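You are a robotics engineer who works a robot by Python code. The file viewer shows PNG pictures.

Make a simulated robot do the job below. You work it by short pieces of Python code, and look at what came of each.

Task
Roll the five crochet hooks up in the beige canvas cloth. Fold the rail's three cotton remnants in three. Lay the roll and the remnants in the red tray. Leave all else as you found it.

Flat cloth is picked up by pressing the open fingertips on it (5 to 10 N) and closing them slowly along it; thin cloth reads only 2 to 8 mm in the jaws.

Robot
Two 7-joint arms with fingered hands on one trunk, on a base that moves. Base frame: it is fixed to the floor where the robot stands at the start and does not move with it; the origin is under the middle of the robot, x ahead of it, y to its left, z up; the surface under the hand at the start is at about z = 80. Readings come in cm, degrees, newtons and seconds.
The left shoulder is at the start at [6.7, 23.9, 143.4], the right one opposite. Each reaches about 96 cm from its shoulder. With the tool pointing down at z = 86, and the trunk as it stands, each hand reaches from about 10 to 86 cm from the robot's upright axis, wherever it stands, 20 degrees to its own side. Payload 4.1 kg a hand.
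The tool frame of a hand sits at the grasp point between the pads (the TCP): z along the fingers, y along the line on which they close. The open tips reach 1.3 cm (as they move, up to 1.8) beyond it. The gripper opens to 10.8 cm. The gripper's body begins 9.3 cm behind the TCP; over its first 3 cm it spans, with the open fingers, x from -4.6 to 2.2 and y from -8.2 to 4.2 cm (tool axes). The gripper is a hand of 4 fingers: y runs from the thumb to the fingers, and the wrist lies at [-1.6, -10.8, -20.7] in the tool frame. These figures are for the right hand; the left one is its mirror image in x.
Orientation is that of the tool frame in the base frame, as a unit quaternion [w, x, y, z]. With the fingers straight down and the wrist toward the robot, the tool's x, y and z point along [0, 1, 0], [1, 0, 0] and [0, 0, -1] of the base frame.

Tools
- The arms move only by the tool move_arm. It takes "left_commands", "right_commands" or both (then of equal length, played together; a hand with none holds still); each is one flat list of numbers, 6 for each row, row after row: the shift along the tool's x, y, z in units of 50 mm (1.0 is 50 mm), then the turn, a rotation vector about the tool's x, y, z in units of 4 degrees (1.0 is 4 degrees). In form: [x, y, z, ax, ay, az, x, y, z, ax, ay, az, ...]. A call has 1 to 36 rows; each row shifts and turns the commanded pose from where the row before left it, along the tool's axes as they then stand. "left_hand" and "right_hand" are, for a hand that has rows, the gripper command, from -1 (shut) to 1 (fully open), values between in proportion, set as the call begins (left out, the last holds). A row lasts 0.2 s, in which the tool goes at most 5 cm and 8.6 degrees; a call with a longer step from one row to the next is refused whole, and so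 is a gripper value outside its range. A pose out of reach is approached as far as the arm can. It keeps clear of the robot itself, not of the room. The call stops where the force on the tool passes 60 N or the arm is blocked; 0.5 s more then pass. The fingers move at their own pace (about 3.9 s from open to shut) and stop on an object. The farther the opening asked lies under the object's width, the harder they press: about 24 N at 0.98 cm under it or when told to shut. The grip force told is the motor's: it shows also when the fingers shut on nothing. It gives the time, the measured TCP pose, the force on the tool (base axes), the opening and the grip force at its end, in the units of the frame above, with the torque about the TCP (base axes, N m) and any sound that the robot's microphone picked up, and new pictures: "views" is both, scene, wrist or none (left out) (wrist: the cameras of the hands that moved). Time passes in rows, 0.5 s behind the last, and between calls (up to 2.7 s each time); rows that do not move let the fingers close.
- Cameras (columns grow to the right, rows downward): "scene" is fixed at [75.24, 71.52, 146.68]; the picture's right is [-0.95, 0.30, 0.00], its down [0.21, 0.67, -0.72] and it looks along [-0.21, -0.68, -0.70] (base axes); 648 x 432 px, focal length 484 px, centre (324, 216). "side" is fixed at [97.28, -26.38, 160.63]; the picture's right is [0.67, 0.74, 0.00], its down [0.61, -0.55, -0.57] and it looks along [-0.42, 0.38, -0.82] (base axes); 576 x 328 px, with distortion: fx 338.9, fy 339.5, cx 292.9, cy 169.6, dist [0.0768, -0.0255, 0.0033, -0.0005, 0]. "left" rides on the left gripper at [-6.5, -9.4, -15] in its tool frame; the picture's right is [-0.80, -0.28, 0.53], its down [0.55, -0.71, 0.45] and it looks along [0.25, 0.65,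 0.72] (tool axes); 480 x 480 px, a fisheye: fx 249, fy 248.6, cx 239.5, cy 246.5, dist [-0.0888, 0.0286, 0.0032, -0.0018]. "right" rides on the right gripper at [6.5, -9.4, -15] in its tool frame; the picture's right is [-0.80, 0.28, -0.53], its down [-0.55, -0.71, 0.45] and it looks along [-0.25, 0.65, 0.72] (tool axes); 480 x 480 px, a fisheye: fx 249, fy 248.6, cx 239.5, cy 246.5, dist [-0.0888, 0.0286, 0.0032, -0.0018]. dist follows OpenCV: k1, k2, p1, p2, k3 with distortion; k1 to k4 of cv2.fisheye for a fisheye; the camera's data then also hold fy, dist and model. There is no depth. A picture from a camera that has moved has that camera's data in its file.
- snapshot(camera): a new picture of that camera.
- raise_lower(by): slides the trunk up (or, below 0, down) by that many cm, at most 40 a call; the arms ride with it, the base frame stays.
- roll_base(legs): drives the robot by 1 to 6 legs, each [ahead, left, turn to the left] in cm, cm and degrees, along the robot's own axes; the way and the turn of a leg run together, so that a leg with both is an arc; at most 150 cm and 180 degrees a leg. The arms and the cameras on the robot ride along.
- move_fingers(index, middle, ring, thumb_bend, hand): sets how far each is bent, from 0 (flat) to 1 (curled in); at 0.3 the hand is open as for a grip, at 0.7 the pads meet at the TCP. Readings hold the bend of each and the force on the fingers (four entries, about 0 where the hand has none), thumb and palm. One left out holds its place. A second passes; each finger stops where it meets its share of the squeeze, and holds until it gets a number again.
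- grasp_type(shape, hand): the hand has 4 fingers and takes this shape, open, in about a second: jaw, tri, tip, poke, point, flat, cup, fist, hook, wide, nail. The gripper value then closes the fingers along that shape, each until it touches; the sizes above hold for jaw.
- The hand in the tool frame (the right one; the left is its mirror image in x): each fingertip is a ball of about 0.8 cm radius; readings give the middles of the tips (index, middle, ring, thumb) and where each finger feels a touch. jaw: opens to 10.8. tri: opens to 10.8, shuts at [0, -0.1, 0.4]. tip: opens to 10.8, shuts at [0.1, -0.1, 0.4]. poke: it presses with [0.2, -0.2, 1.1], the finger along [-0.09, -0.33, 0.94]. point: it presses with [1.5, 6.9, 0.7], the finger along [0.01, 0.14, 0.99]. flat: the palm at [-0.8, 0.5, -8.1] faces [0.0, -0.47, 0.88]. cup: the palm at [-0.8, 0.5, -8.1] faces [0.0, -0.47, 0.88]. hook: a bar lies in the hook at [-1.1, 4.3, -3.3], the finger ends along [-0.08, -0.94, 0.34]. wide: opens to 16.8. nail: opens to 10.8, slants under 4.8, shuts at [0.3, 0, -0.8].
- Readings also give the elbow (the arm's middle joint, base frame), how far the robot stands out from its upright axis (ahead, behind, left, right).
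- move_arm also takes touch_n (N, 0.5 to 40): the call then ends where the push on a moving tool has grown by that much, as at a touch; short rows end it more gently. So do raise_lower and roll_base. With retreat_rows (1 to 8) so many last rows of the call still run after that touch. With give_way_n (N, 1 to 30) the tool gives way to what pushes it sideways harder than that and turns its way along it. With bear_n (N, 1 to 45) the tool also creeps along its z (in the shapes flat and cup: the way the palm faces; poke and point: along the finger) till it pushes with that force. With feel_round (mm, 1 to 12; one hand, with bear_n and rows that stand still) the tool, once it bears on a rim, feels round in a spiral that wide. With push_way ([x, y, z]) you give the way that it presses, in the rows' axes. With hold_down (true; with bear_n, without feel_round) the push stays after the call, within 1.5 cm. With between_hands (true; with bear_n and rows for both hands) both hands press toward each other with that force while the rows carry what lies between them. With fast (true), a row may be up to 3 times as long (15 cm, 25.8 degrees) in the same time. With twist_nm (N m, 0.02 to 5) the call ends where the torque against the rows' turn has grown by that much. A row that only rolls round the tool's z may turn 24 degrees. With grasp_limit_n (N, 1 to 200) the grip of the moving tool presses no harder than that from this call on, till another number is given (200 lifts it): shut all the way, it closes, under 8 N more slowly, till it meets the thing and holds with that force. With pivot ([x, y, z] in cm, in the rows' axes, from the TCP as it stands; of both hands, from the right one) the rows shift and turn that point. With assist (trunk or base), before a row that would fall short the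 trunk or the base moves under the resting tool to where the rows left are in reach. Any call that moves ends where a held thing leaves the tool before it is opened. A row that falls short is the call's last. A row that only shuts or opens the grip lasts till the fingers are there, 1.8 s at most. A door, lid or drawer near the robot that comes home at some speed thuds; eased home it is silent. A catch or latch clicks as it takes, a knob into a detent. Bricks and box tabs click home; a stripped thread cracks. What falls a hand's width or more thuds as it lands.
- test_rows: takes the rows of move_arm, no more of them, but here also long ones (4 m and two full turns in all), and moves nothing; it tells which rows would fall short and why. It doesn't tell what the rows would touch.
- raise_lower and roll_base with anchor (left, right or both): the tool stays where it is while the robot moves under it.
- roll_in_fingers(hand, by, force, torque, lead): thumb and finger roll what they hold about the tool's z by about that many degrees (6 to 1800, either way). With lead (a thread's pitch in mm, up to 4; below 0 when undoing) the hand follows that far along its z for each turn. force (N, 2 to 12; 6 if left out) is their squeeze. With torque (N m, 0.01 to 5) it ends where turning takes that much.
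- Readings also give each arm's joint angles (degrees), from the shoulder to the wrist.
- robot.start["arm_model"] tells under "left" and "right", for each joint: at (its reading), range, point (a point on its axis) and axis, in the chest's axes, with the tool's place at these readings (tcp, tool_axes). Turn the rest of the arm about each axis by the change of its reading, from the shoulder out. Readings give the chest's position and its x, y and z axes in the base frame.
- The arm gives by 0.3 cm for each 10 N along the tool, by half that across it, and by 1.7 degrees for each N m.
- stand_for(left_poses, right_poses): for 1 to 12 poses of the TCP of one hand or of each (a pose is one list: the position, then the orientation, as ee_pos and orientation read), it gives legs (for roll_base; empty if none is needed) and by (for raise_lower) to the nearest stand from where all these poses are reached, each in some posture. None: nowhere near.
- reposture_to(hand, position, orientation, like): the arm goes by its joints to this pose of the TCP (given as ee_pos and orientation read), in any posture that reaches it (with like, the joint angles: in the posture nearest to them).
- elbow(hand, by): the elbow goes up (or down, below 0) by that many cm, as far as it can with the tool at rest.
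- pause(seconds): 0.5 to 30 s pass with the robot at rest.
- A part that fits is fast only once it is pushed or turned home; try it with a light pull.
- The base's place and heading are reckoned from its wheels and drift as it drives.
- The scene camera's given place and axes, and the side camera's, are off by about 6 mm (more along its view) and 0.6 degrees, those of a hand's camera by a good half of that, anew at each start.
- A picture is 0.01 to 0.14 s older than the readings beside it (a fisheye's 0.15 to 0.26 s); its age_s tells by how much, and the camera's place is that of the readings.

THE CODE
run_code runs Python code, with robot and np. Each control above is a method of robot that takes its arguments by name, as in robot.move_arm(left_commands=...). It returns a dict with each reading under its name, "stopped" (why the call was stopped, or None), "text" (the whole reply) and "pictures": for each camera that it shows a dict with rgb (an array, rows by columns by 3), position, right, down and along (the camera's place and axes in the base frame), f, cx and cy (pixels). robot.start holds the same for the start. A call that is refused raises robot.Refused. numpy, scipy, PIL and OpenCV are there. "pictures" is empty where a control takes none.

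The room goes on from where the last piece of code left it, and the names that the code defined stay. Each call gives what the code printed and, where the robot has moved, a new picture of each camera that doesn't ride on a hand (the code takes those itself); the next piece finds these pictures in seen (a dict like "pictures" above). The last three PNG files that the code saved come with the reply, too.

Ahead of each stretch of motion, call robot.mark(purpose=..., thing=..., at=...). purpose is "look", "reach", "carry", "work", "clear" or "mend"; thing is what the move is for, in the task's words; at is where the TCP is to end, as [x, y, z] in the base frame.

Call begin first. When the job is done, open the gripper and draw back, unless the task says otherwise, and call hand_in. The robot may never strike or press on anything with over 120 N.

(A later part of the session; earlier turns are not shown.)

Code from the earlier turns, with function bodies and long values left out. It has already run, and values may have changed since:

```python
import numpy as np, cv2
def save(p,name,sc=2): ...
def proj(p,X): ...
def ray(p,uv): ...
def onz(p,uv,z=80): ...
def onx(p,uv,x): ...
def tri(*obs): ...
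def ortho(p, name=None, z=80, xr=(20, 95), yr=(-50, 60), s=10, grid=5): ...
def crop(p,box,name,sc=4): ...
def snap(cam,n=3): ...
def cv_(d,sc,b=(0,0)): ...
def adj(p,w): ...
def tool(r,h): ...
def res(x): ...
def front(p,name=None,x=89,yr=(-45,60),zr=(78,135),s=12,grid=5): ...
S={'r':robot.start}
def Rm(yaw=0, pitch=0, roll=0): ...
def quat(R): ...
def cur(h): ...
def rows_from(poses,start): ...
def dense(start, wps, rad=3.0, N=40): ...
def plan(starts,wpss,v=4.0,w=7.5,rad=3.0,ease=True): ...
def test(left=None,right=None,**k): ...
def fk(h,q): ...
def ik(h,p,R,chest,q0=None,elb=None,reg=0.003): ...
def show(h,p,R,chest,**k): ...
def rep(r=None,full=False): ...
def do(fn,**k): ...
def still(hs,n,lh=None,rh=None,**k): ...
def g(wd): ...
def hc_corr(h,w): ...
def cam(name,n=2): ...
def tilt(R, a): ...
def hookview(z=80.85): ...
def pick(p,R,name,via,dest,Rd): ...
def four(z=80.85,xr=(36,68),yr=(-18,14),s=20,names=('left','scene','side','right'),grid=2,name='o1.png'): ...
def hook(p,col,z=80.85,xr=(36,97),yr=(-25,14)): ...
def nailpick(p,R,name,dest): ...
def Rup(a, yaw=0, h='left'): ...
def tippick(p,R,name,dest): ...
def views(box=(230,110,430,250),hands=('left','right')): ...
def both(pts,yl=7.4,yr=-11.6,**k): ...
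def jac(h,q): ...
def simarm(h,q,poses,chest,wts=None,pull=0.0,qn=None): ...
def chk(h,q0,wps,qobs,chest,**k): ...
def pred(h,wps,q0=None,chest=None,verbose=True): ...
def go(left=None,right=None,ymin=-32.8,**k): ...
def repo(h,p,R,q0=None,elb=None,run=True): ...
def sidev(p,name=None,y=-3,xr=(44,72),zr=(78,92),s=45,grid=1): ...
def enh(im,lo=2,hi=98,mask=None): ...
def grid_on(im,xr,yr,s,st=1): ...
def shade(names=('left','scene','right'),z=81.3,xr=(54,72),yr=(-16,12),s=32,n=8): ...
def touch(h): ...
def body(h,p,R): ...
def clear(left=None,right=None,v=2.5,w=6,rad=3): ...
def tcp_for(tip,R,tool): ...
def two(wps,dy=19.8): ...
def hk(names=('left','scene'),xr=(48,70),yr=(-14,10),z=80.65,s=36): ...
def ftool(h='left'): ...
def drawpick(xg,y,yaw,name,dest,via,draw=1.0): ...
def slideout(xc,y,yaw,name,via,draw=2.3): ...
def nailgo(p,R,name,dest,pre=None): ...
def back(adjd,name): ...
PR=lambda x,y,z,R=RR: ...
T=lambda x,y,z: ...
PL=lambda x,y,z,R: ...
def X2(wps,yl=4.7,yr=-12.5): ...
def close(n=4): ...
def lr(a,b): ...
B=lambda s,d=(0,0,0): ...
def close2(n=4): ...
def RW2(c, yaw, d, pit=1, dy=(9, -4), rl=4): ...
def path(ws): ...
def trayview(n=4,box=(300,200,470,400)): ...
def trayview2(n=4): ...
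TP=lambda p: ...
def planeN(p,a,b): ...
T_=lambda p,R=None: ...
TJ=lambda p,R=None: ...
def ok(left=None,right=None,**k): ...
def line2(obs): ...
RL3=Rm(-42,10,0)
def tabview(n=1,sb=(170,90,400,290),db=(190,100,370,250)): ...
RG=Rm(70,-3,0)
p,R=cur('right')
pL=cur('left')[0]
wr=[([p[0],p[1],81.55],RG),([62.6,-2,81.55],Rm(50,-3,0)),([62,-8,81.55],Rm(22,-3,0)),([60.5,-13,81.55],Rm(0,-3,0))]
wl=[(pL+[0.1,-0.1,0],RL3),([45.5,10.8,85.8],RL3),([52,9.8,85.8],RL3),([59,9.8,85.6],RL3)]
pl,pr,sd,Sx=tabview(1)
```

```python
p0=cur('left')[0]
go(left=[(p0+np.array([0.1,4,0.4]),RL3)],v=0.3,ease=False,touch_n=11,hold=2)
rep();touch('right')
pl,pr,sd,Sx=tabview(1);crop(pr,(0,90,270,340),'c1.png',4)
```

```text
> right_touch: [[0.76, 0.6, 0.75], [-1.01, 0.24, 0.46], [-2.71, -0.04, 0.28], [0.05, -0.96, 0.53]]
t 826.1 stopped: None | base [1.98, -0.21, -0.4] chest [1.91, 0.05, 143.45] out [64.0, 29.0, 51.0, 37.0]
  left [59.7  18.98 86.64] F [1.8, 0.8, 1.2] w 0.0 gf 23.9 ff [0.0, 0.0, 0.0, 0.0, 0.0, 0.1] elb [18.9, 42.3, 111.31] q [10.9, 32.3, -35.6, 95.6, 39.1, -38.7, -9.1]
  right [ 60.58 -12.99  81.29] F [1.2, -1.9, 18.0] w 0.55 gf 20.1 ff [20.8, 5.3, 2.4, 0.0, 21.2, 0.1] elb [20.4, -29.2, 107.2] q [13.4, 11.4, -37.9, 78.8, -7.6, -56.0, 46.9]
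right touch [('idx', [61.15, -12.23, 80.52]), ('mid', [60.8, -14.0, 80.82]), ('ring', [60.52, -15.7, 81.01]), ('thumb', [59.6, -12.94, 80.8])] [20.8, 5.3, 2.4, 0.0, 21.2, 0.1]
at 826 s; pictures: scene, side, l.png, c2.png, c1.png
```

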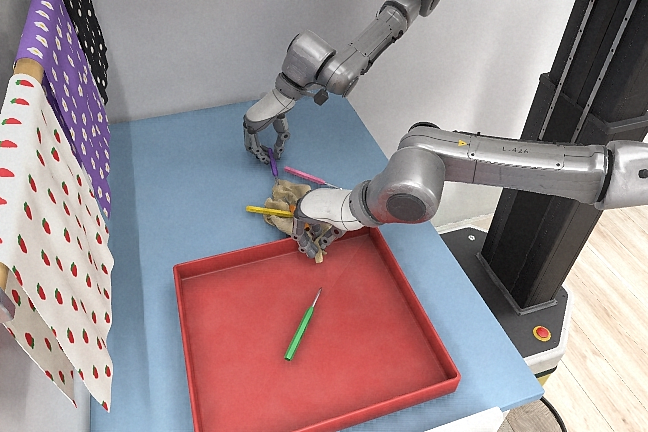

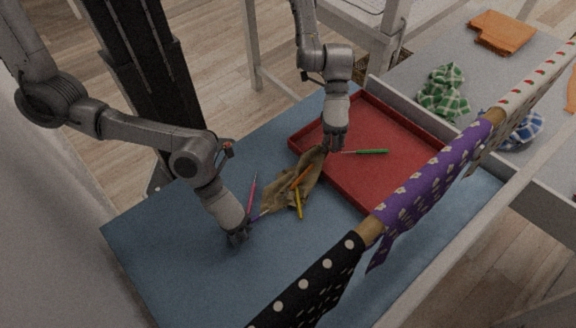

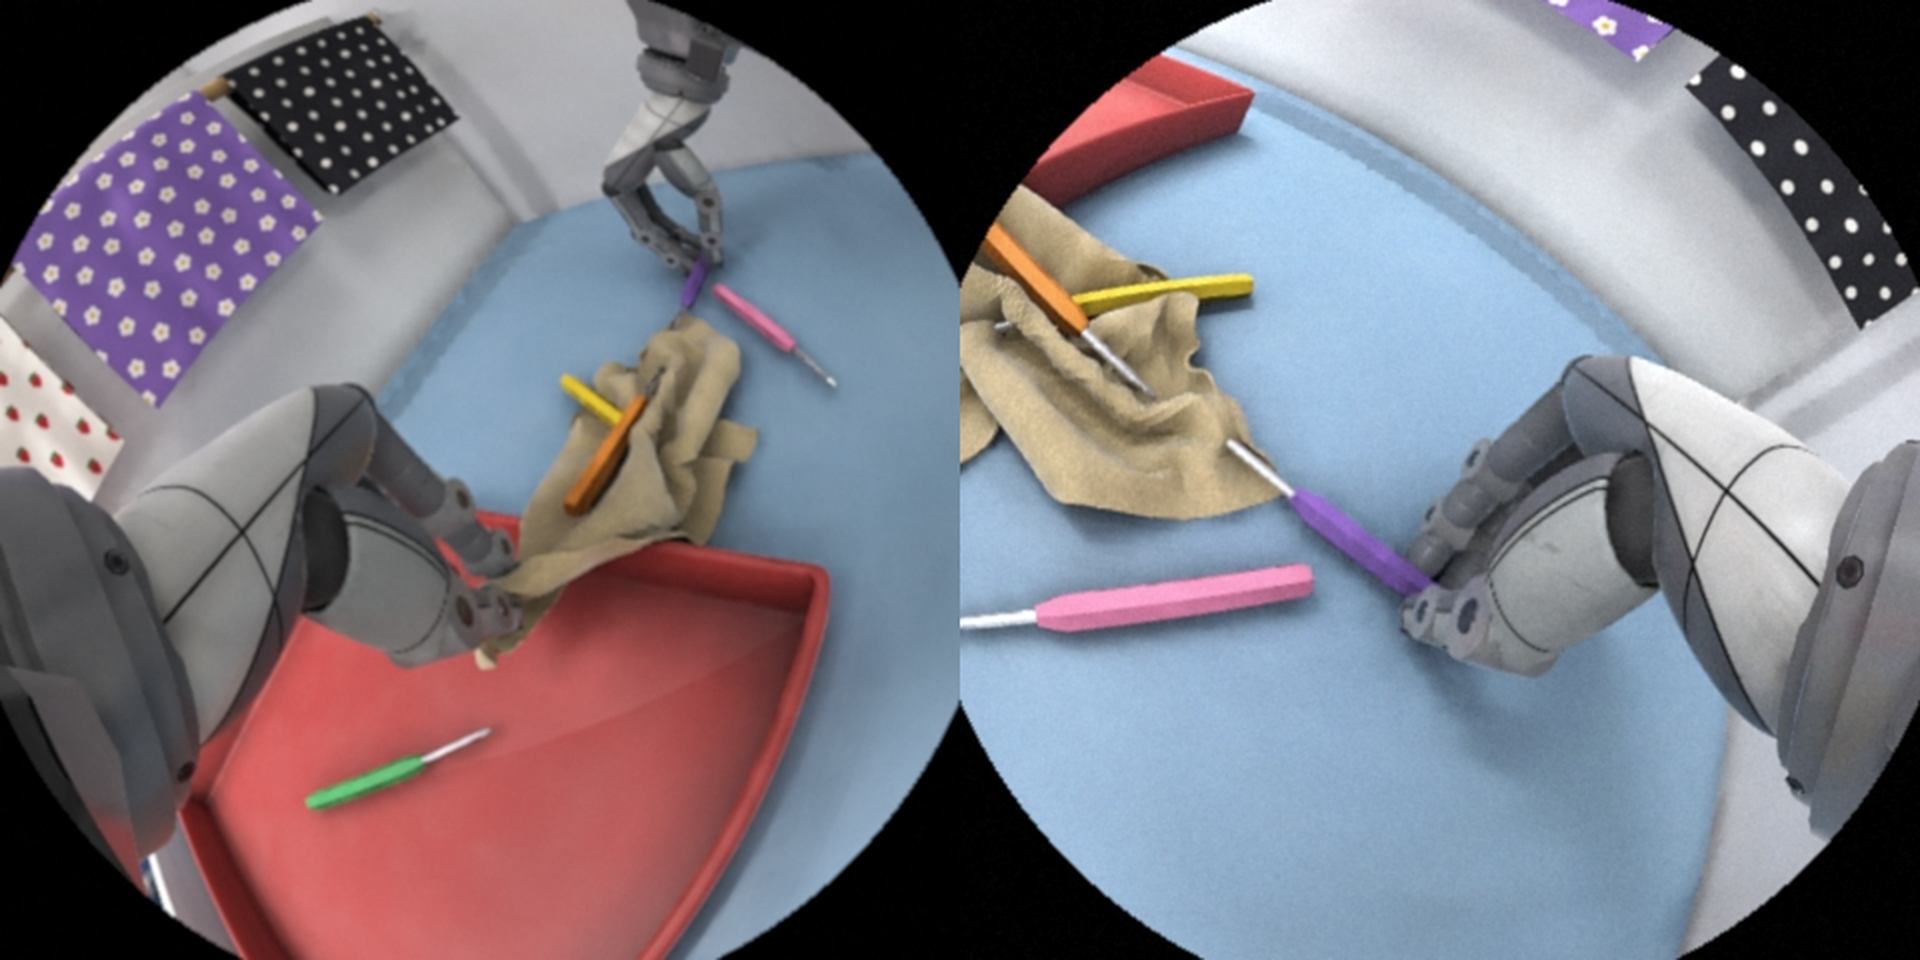

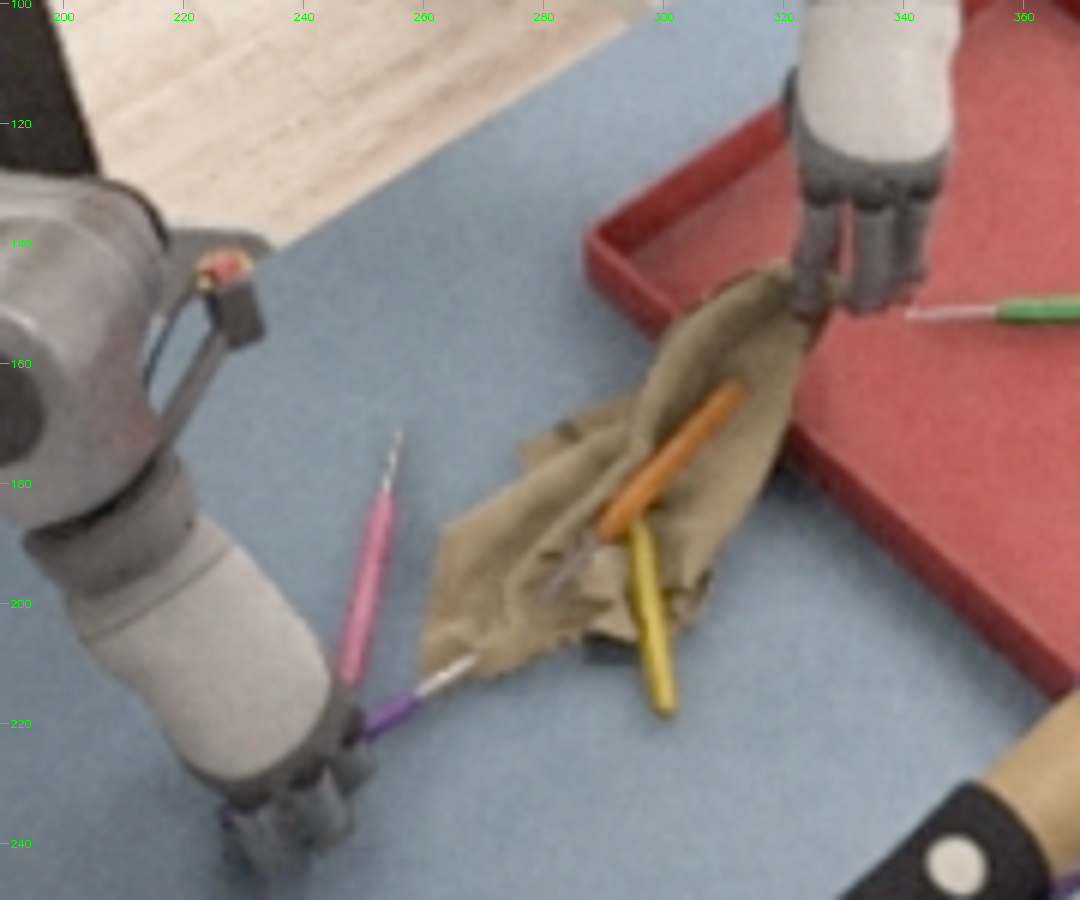

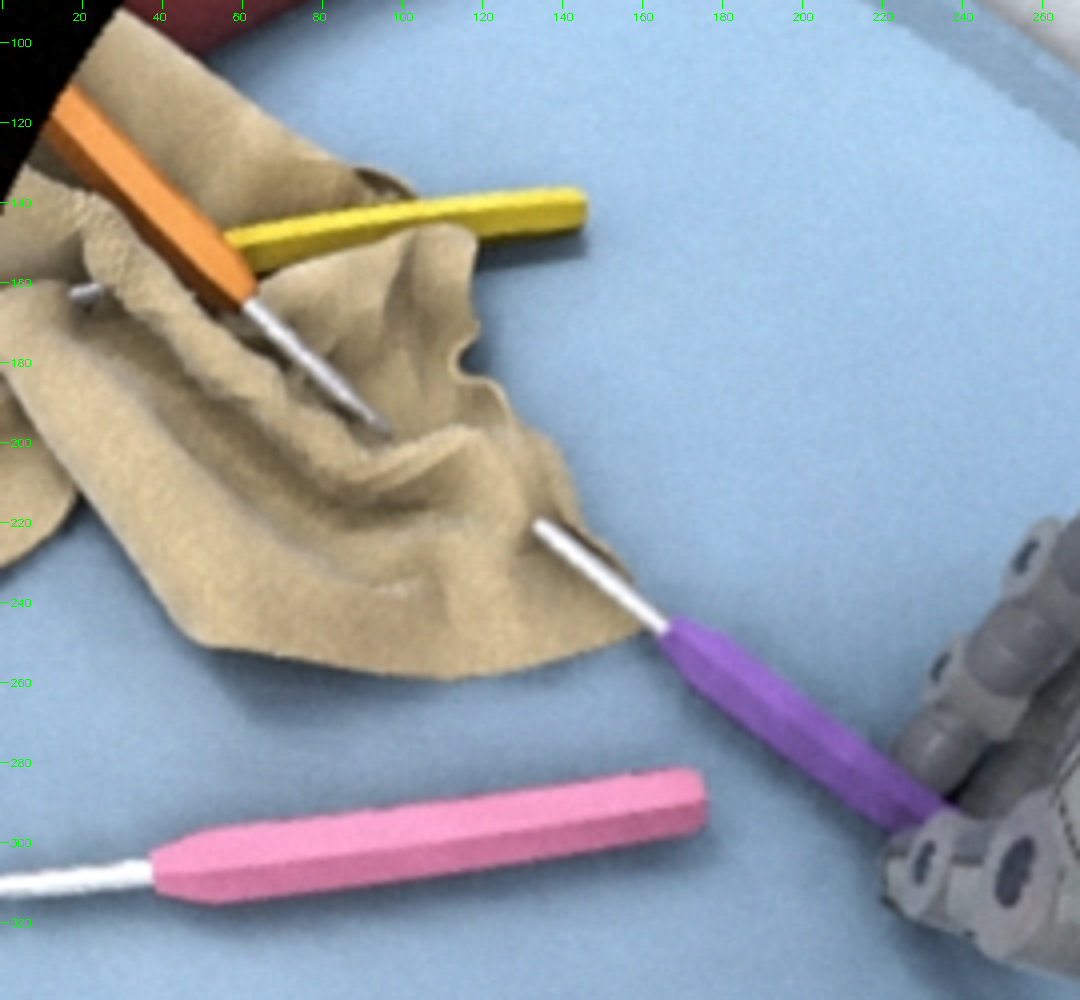

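```python
p0=cur('left')[0]
go(left=[(p0+np.array([0.1,5,0.2]),RL3)],v=0.3,ease=False,touch_n=11,hold=2)
rep();touch('right')
pl,pr,sd,Sx=tabview(1);crop(pr,(0,70,270,320),'c1.png',4)
```

```text
> right_touch: [[0.77, 0.57, 0.84], [-1.01, 0.12, 0.45], [-2.75, -0.01, 0.3], [-0.03, -0.95, 0.44]]
t 830.4 stopped: None | base [1.98, -0.21, -0.4] chest [1.91, 0.08, 143.44] out [64.0, 29.0, 54.0, 37.0]
  left [59.76 24.   86.97] F [2.2, 0.2, 0.4] w 0.0 gf 23.4 ff [0.1, 0.0, 0.2, 0.0, 0.0, 0.1] elb [18.59, 45.6, 113.3] q [10.7, 37.9, -34.3, 95.5, 47.5, -36.6, -13.9]
  right [ 60.58 -12.98  81.29] F [0.8, -2.2, 17.8] w 0.55 gf 20.2 ff [21.3, 5.3, 2.5, 0.0, 21.2, 0.1] elb [20.4, -29.2, 107.1] q [13.4, 11.4, -37.9, 78.8, -7.6, -56.0, 46.9]
right touch [('idx', [61.12, -12.21, 80.43]), ('mid', [60.68, -13.99, 80.83]), ('ring', [60.55, -15.73, 80.99]), ('thumb', [59.61, -13.01, 80.89])] [21.3, 5.3, 2.5, 0.0, 21.2, 0.1]
at 830 s; pictures: scene, side, l.png, c2.png, c1.png
```

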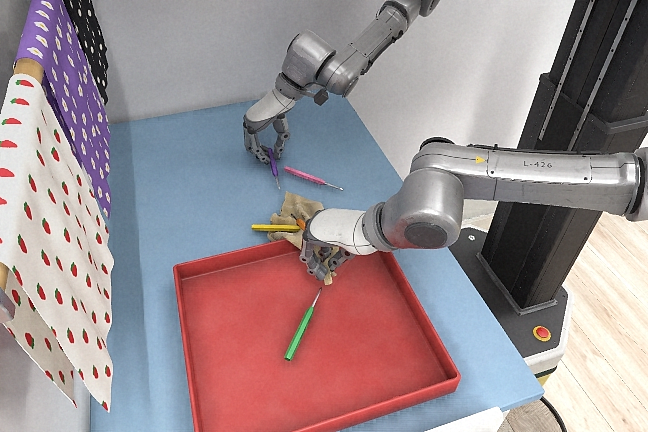

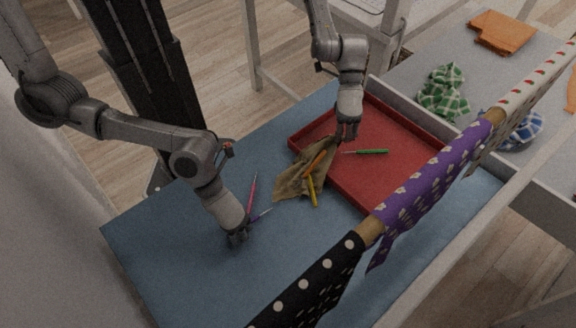

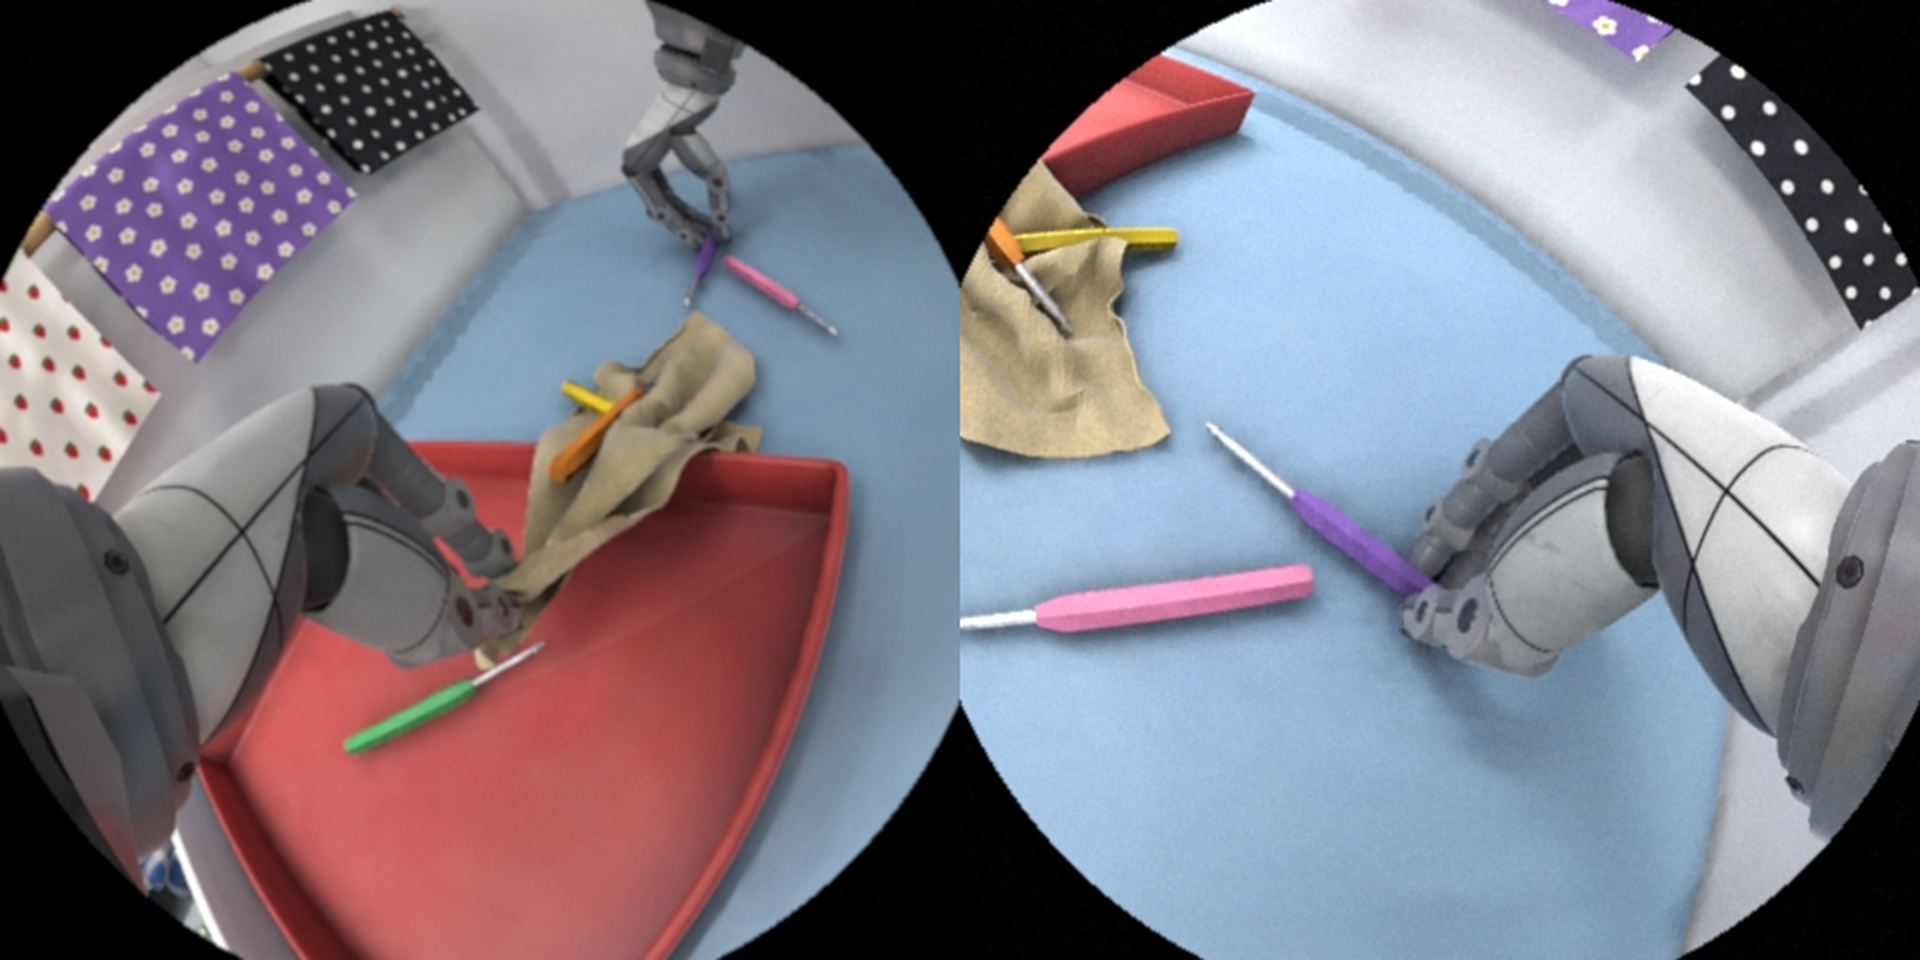

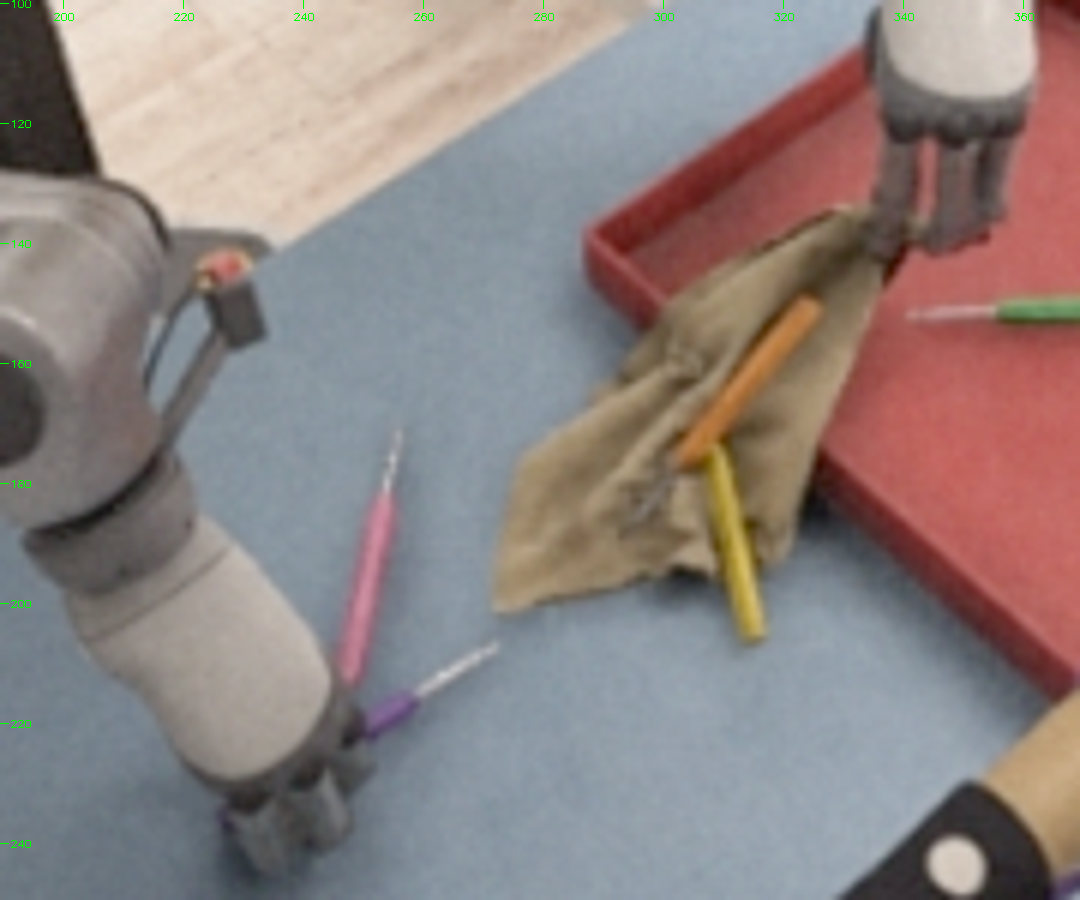

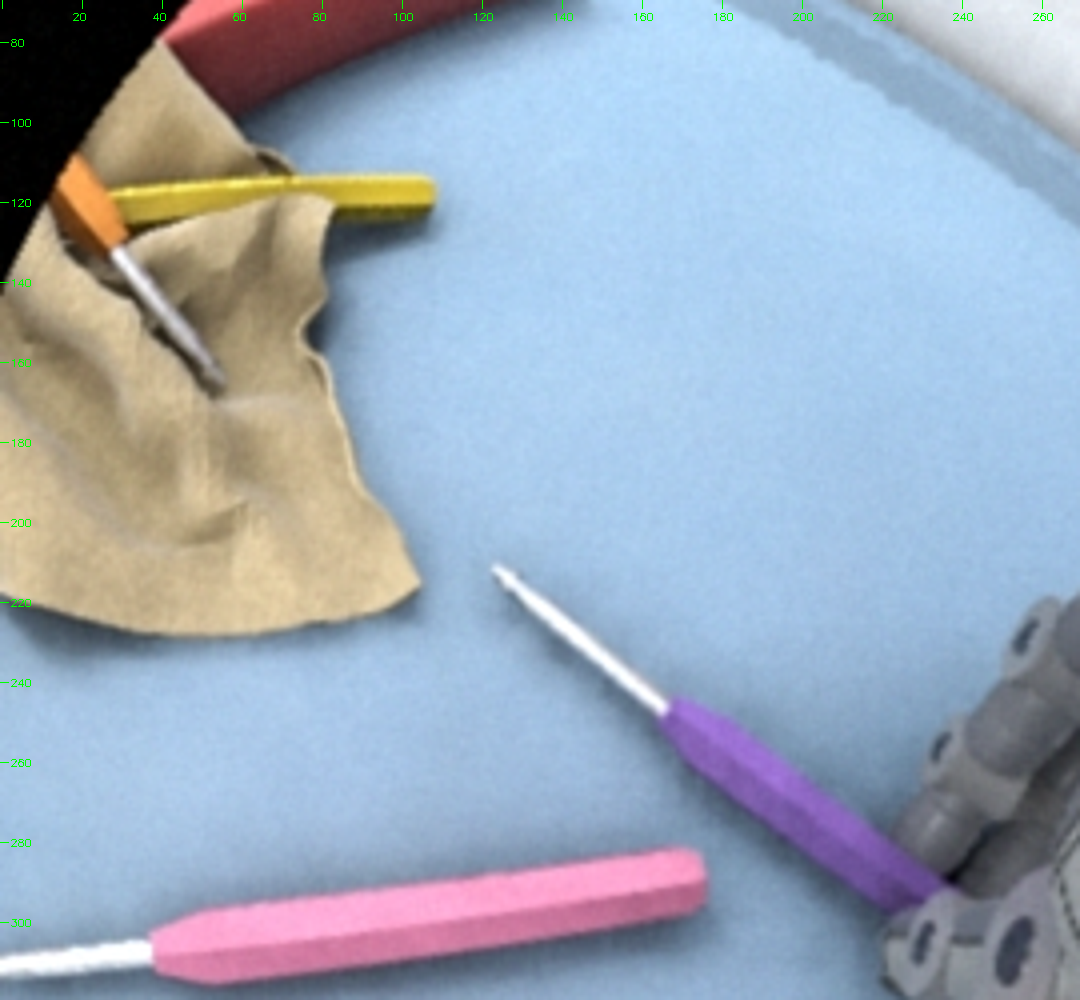

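```python
p,R=cur('right')
w_=[([p[0],p[1],81.5],R),([68,-16,81.5],Rm(-5,-2,0)),([76,-19.5,81.45],Rm(-5,-2,0))]
pred('right',w_);print(ok(None,w_,v=1.5))
robot.mark(purpose='mend',thing='purple crochet hook',at=[76,-19.5,81.4])
still(['right'],2,rh=-1,grasp_limit_n=6,bear_n=3)
touch('right')
go(right=w_,v=1.6,w=3,rad=2,touch_n=10)
rep();touch('right')
pl=cam('left',3);sd=cam('side',6);Sx=cam('scene',3)
crop(pl,(240,130,440,270),'a.png',6);crop(Sx,(235,155,360,250),'b.png',9)
q=dict(sd);q['rgb']=np.clip((sd['rgb']/255.)**0.7*330,0,255).astype(np.uint8);crop(q,(235,130,345,225),'c.png',10)
```

```text
right q [ 37.  10. -34.  40.   6. -40.  44.] elbow [ 34.6 -25.6 114.6] elbow y range -28.9 -25.6 zmin 107.5 wrist y -20.2 -14.9 zmin 102.5
True
   > right_touch: [[0.82, 0.62, 0.63], [-0.86, 0.23, 0.54], [-2.68, 0.01, 0.31], [-0.04, -0.73, 0.48]]
right touch [('idx', [61.1, -12.21, 80.68]), ('mid', [60.71, -13.89, 80.79]), ('ring', [60.5, -15.71, 81.04]), ('thumb', [59.76, -13.07, 80.89])] [7.3, 2.3, 2.0, 0.0, 7.5, 0.0]
   > right_touch: [[0.78, 0.52, 0.86], -, [-2.7, -0.11, 0.36], [-0.08, -0.98, 0.5]]
t 838.5 stopped: None | base [1.98, -0.21, -0.4] chest [2.13, 0.07, 143.45] out [80.0, 29.0, 54.0, 34.0]
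  left [59.81 24.   86.93] F [0.5, 0.9, 0.6] w 0.0 gf 23.4 ff [0.0, 0.0, 0.1, 0.0, 0.0, 0.1] elb [18.5, 45.6, 113.3] q [10.5, 38.0, -34.3, 95.7, 47.3, -36.7, -13.9]
  right [ 75.98 -19.5   81.34] F [-3.0, 1.1, 6.1] w 0.66 gf 6.1 ff [6.0, 0.2, 1.4, 0.0, 9.4, 0.0] elb [34.5, -26.5, 114.5] q [36.6, 10.6, -36.7, 42.4, 7.1, -40.7, 45.6]
right touch [('idx', [76.53, -18.76, 80.46]), ('ring', [75.61, -22.18, 80.97]), ('thumb', [74.98, -19.49, 80.88])] [6.0, 0.2, 1.4, 0.0, 9.4, 0.0]
at 839 s; pictures: scene, side, a.png, b.png, c.png
```

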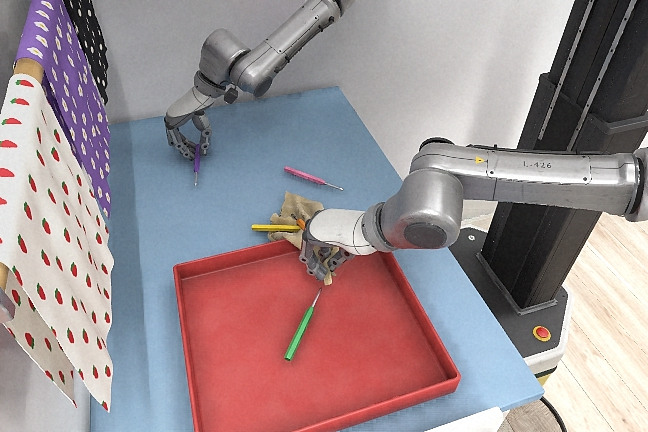

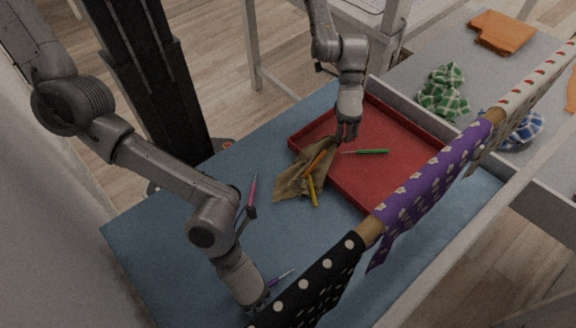

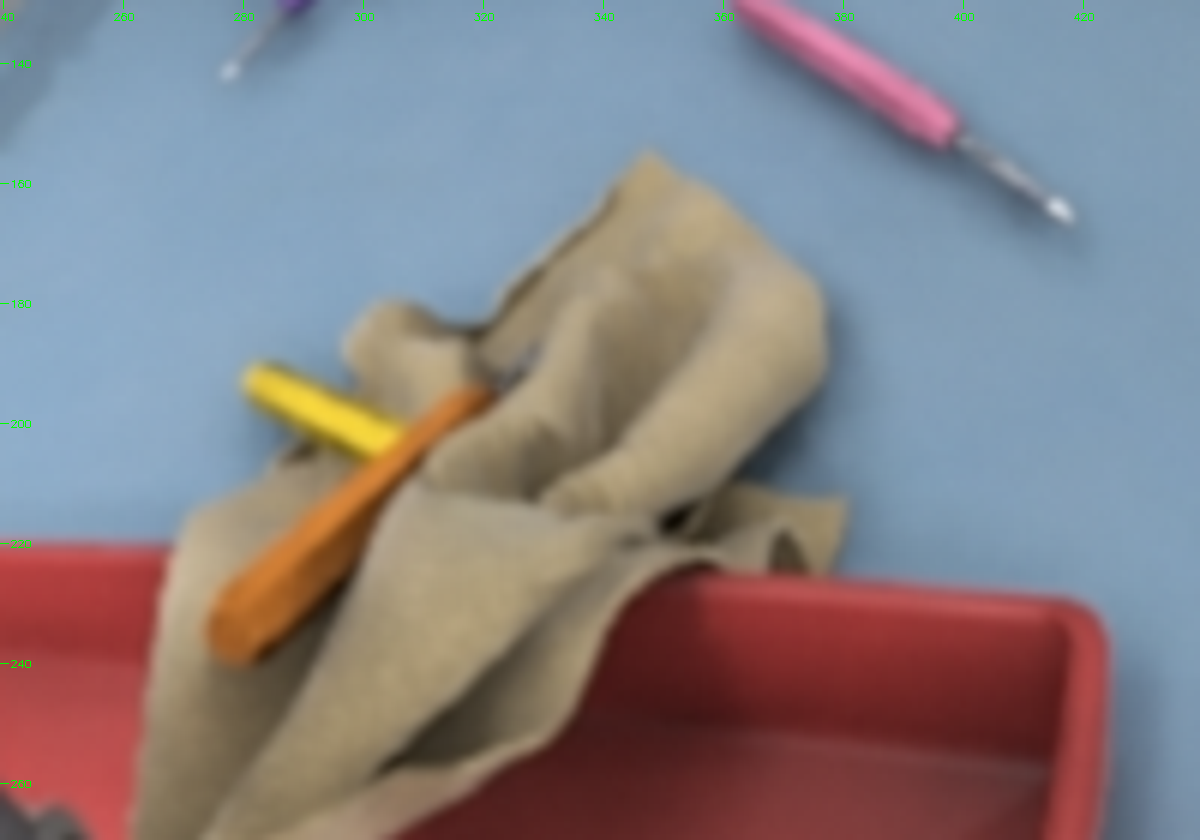

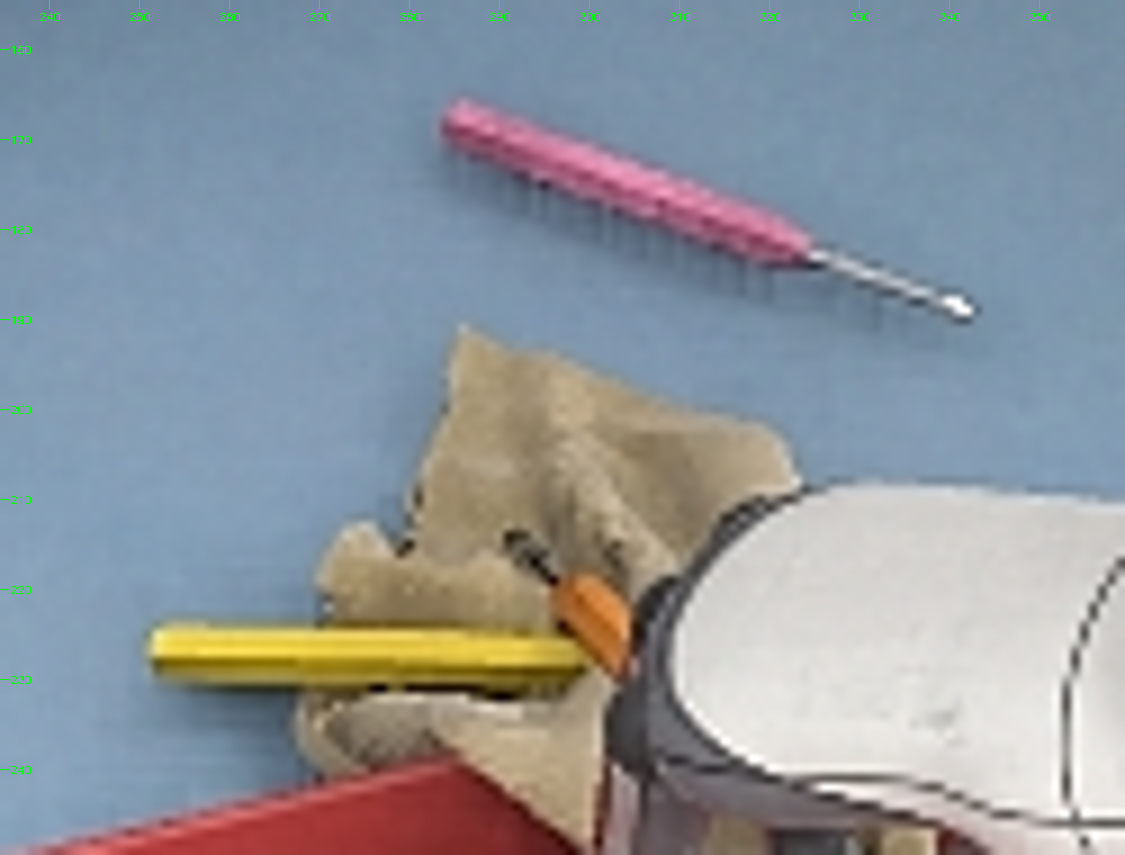

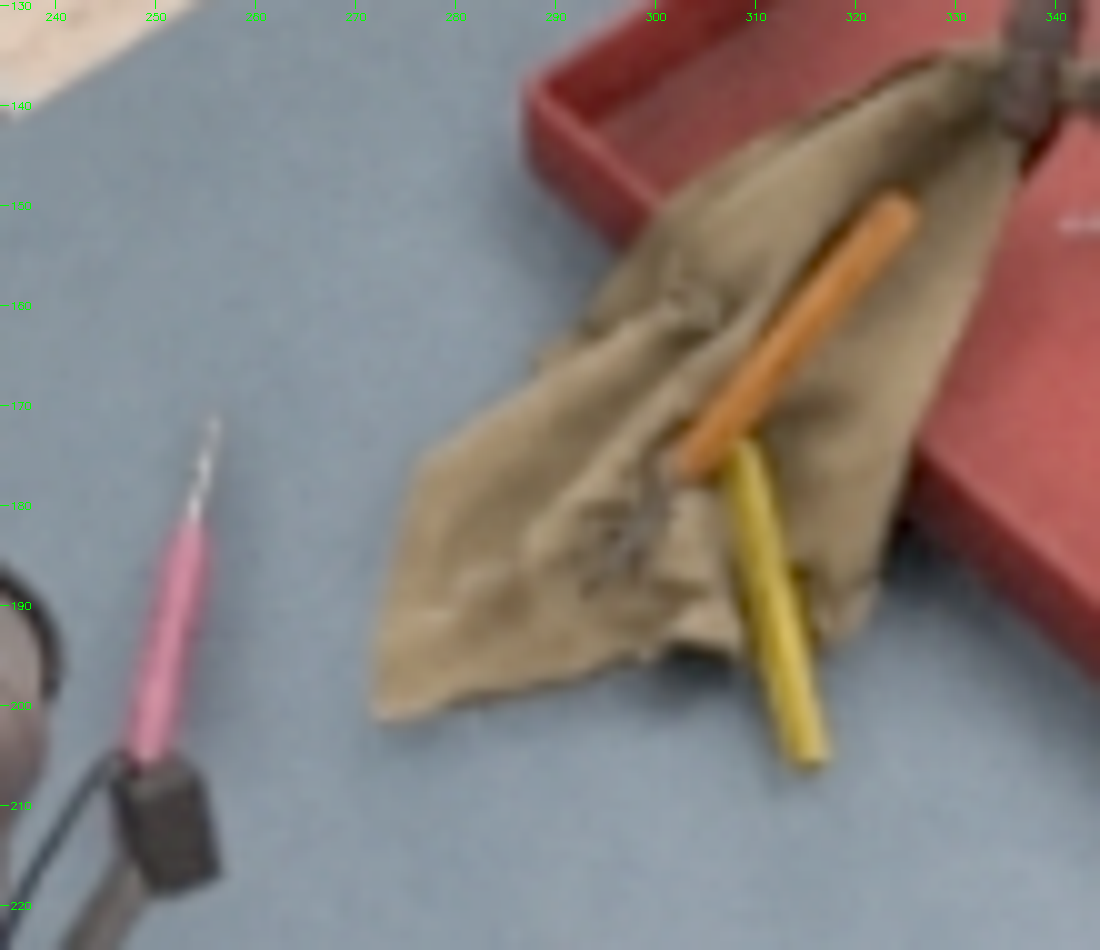

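```python
ye,e=tri((Sx,(251.5,226.7)),(sd,(315,205.5)),(pl,(281.5,192.7)));print('yellow end',ye,e)
x0,u0=line2([(Sx,(252,226.7),(297,227.8)),(sd,(315,205.5),(308.3,175)),(pl,(282,192.7),(303,202.5))]);u0*=-np.sign(u0[0]);print(u0,np.degrees(np.arctan2(u0[1],u0[0])),ye+u0*9.8)
print('cloth edges',tri((Sx,(267.5,234)),(sd,(319,193))),onz(Sx,(270,219),82))
gp=ye+u0*2.9;yw=np.degrees(np.arctan2(u0[1],u0[0]))-90;RG=Rm(yw,-2,0)
p,R=cur('right')
w_=[(p+[0,0,3],R),([72,-5,88],Rm(yw/2,0,0)),([gp[0],gp[1],87],RG),([gp[0],gp[1],84.5],RG)]
pred('right',w_);clear(None,w_);print(ok(None,w_,v=2.5,w=6))
robot.mark(purpose='mend',thing='yellow crochet hook',at=[float(gp[0]),float(gp[1]),81.4])
go(right=[(p+[0,0,0.2],R)],rh=g(1.7),v=0.1,ease=False,hold=1)
go(right=w_,v=2.5,w=6,rad=2)
rep(full=True)
pr=cam('right',3);Sx=cam('scene',3);pl=cam('left',3)
crop(pr,(60,170,300,380),'a.png',4);crop(Sx,(215,170,340,255),'b.png',9)
```

```text
yellow end [68.66  6.46 80.9 ] [0.16, 0.2, 0.06]
[-0.84449662  0.49870082  0.19525099] 149.436863011013 [60.38393313 11.34726806 82.81345973]
cloth edges (array([66.47,  9.71, 81.25]), [0.05, 0.05]) [65.19073528  6.76760904 82.        ]
right q [ 43.   6. -59.  57.  47. -41.  -9.] elbow [ 36.8 -21.5 116.4] elbow y range -28.5 -21.5 zmin 113.6 wrist y -20.2 -1.6 zmin 104.0
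clear [31.1 30.6 29.2 27.9 26.6 25.5 24.5 23.5 21.9 19.3 16.6 13.9 11.2  9.3
  9.5]
True
   > right_touch: [[1.02, 1.64, 1.26], -, -, -]
t 845.0 stopped: None | base [1.98, -0.21, -0.4] chest [2.28, 0.09, 143.45] out [70.0, 29.0, 54.0, 31.0]
  left [59.82 23.98 87.  ] F [1.2, 0.2, -1.0] w 0.0 gf 23.9 ff [0.0, 0.0, 0.0, 0.0, 0.1, 0.0] elb [18.4, 45.6, 113.3] q [10.3, 38.0, -34.2, 96.1, 47.1, -36.8, -13.6]
     tips [[59.52, 22.87, 86.6], [60.87, 24.9, 86.6], [61.58, 26.03, 86.97], [59.32, 24.3, 86.59]] tool [[-1.02, 0.44, 0.49], [1.39, 0.09, 0.42], [2.7, -0.07, 0.02], [-0.1, -0.65, 0.3]] [0.68, 0.72, 0.72, 0.7]
  right [66.13  7.82 84.19] F [1.7, -1.6, -0.6] w 1.83 gf 0.1 ff [0.0, 0.0, 0.1, 0.0, 0.1, 0.0] elb [36.4, -21.8, 116.01] q [42.6, 5.6, -58.9, 57.3, 45.3, -42.2, -8.9]
     tips [[66.2, 9.59, 83.75], [67.79, 8.64, 83.75], [69.4, 7.82, 84.11], [65.39, 6.38, 83.96]] tool [[0.84, 1.58, 0.37], [-1.01, 1.57, 0.38], [-2.82, 1.66, 0.02], [-0.09, -1.61, 0.3]] [0.64, 0.63, 0.64, 0.63]
at 845 s; pictures: scene, side, a.png, b.png
```

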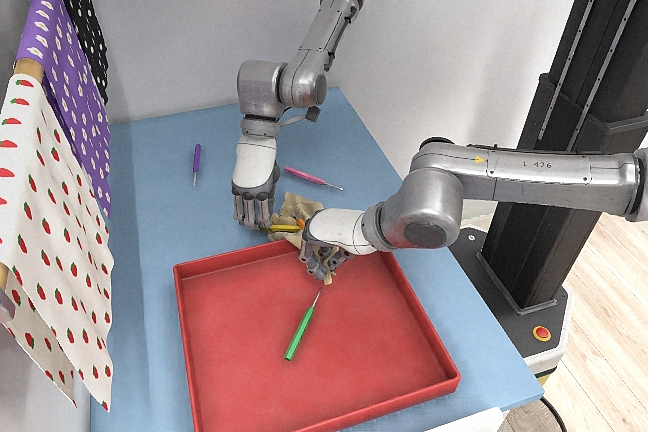

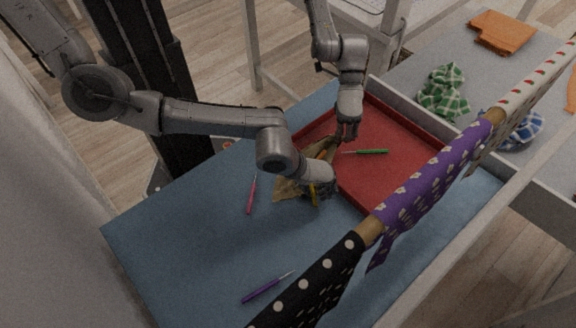

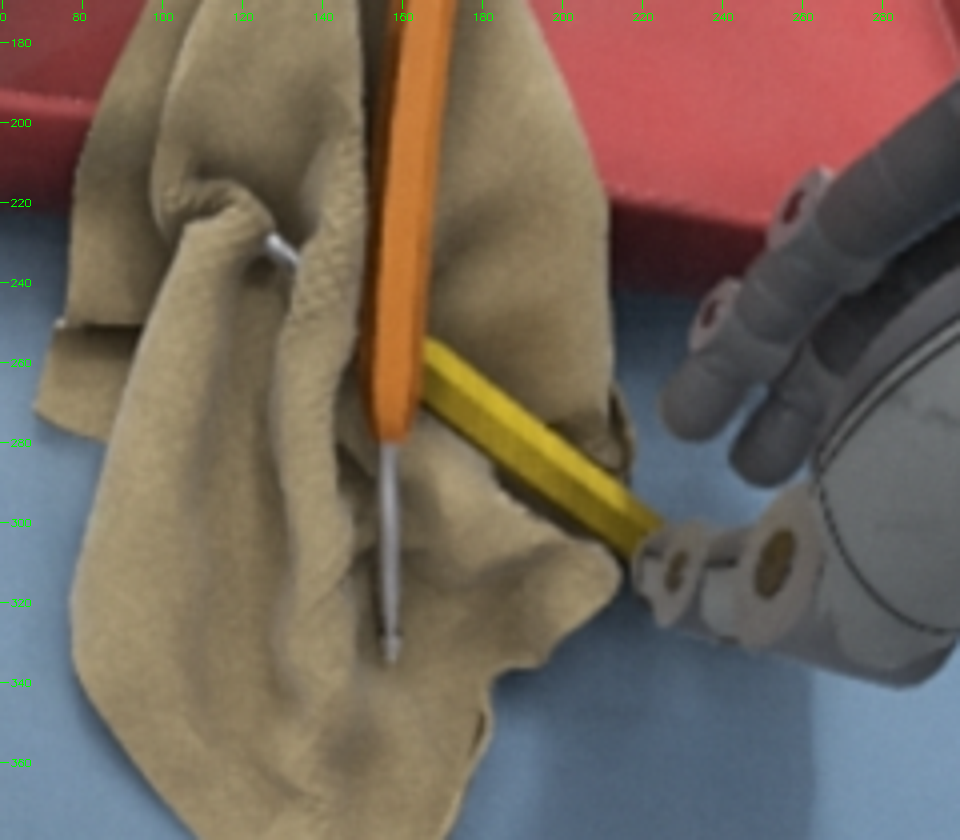

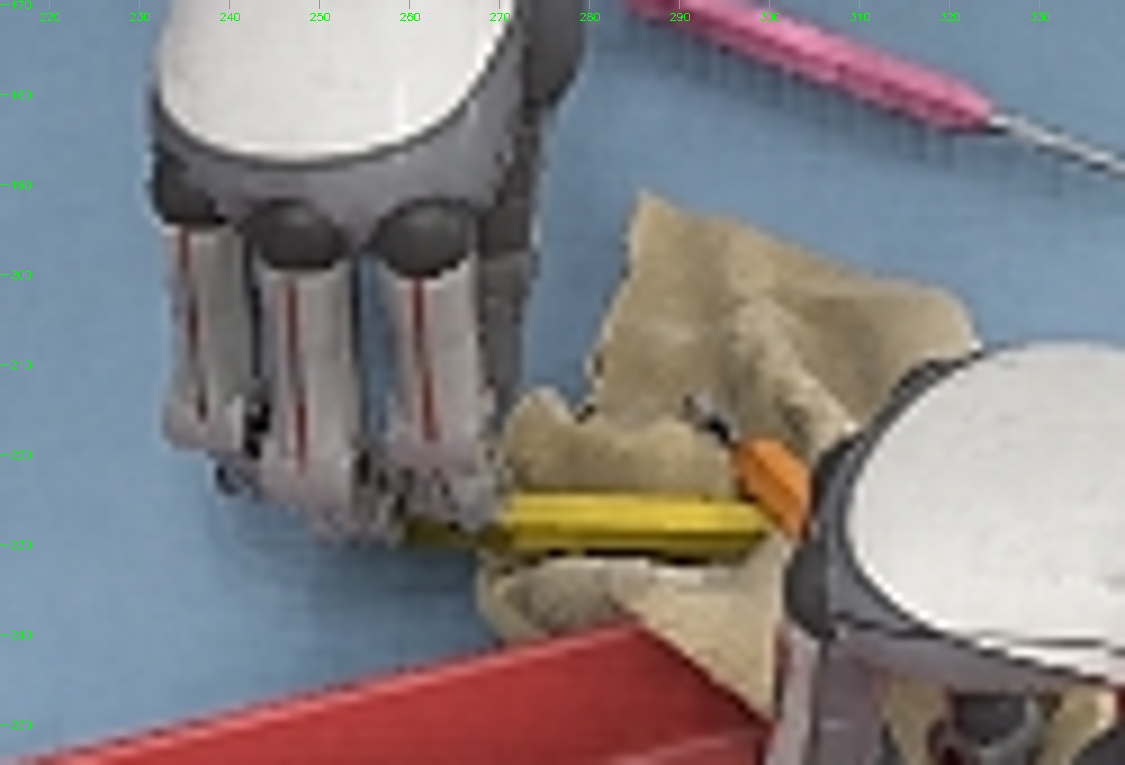

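```python
x0,u0=line2([(pr,(167,263),(221,303)),(Sx,(272,227.1),(297,227.8)),(pl,(282,192.7),(303,202.5))]);u0*=-np.sign(u0[0])
gp=x0+u0*((ye-x0)@u0+1.75);print(gp,u0)
RG=Rm(yw,-2,6)
go(right=[([gp[0],gp[1],83.4],RG),([gp[0],gp[1],gp[2]+0.5],RG)],v=0.6,w=3,rad=0.4,touch_n=8)
rep(full=True);touch('right')
pr=cam('right',2);crop(pr,(130,210,300,370),'a.png',5)
```

```text
[66.95944791  7.11402871 80.78406445] [-0.85234007  0.49131207  0.17924523]
   > right_touch: [-, [-1.45, 1.27, 1.25], -, -]
t 847.1 stopped: None | base [1.98, -0.21, -0.4] chest [2.21, 0.12, 143.46] out [72.0, 29.0, 54.0, 31.0]
  left [59.79 24.   87.01] F [1.2, 0.4, -0.8] w 0.0 gf 23.6 ff [0.0, 0.0, 0.0, 0.0, 0.0, 0.0] elb [18.4, 45.6, 113.3] q [10.4, 38.0, -34.2, 96.0, 47.1, -36.8, -13.6]
     tips [[59.49, 22.89, 86.61], [60.84, 24.92, 86.61], [61.55, 26.05, 86.98], [59.29, 24.32, 86.6]] tool [[-1.02, 0.44, 0.49], [1.39, 0.09, 0.42], [2.7, -0.07, 0.02], [-0.1, -0.65, 0.3]] [0.68, 0.72, 0.72, 0.7]
  right [67.09  7.36 81.4 ] F [1.1, 0.5, 3.9] w 1.87 gf 0.1 ff [0.1, 4.4, 0.0, 0.0, 0.1, 0.0] elb [38.1, -17.8, 118.3] q [47.7, 0.6, -55.9, 39.1, 66.1, -38.5, -28.3]
     tips [[67.12, 9.16, 81.08], [68.71, 8.22, 80.87], [70.34, 7.38, 81.03], [66.33, 5.93, 81.14]] tool [[0.84, 1.58, 0.37], [-1.01, 1.57, 0.38], [-2.82, 1.66, 0.02], [-0.09, -1.61, 0.3]] [0.64, 0.65, 0.64, 0.63]
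right touch [('mid', [68.84, 7.76, 79.97])] [0.1, 4.4, 0.0, 0.0, 0.1, 0.0]
at 847 s; pictures: scene, side, a.png
```

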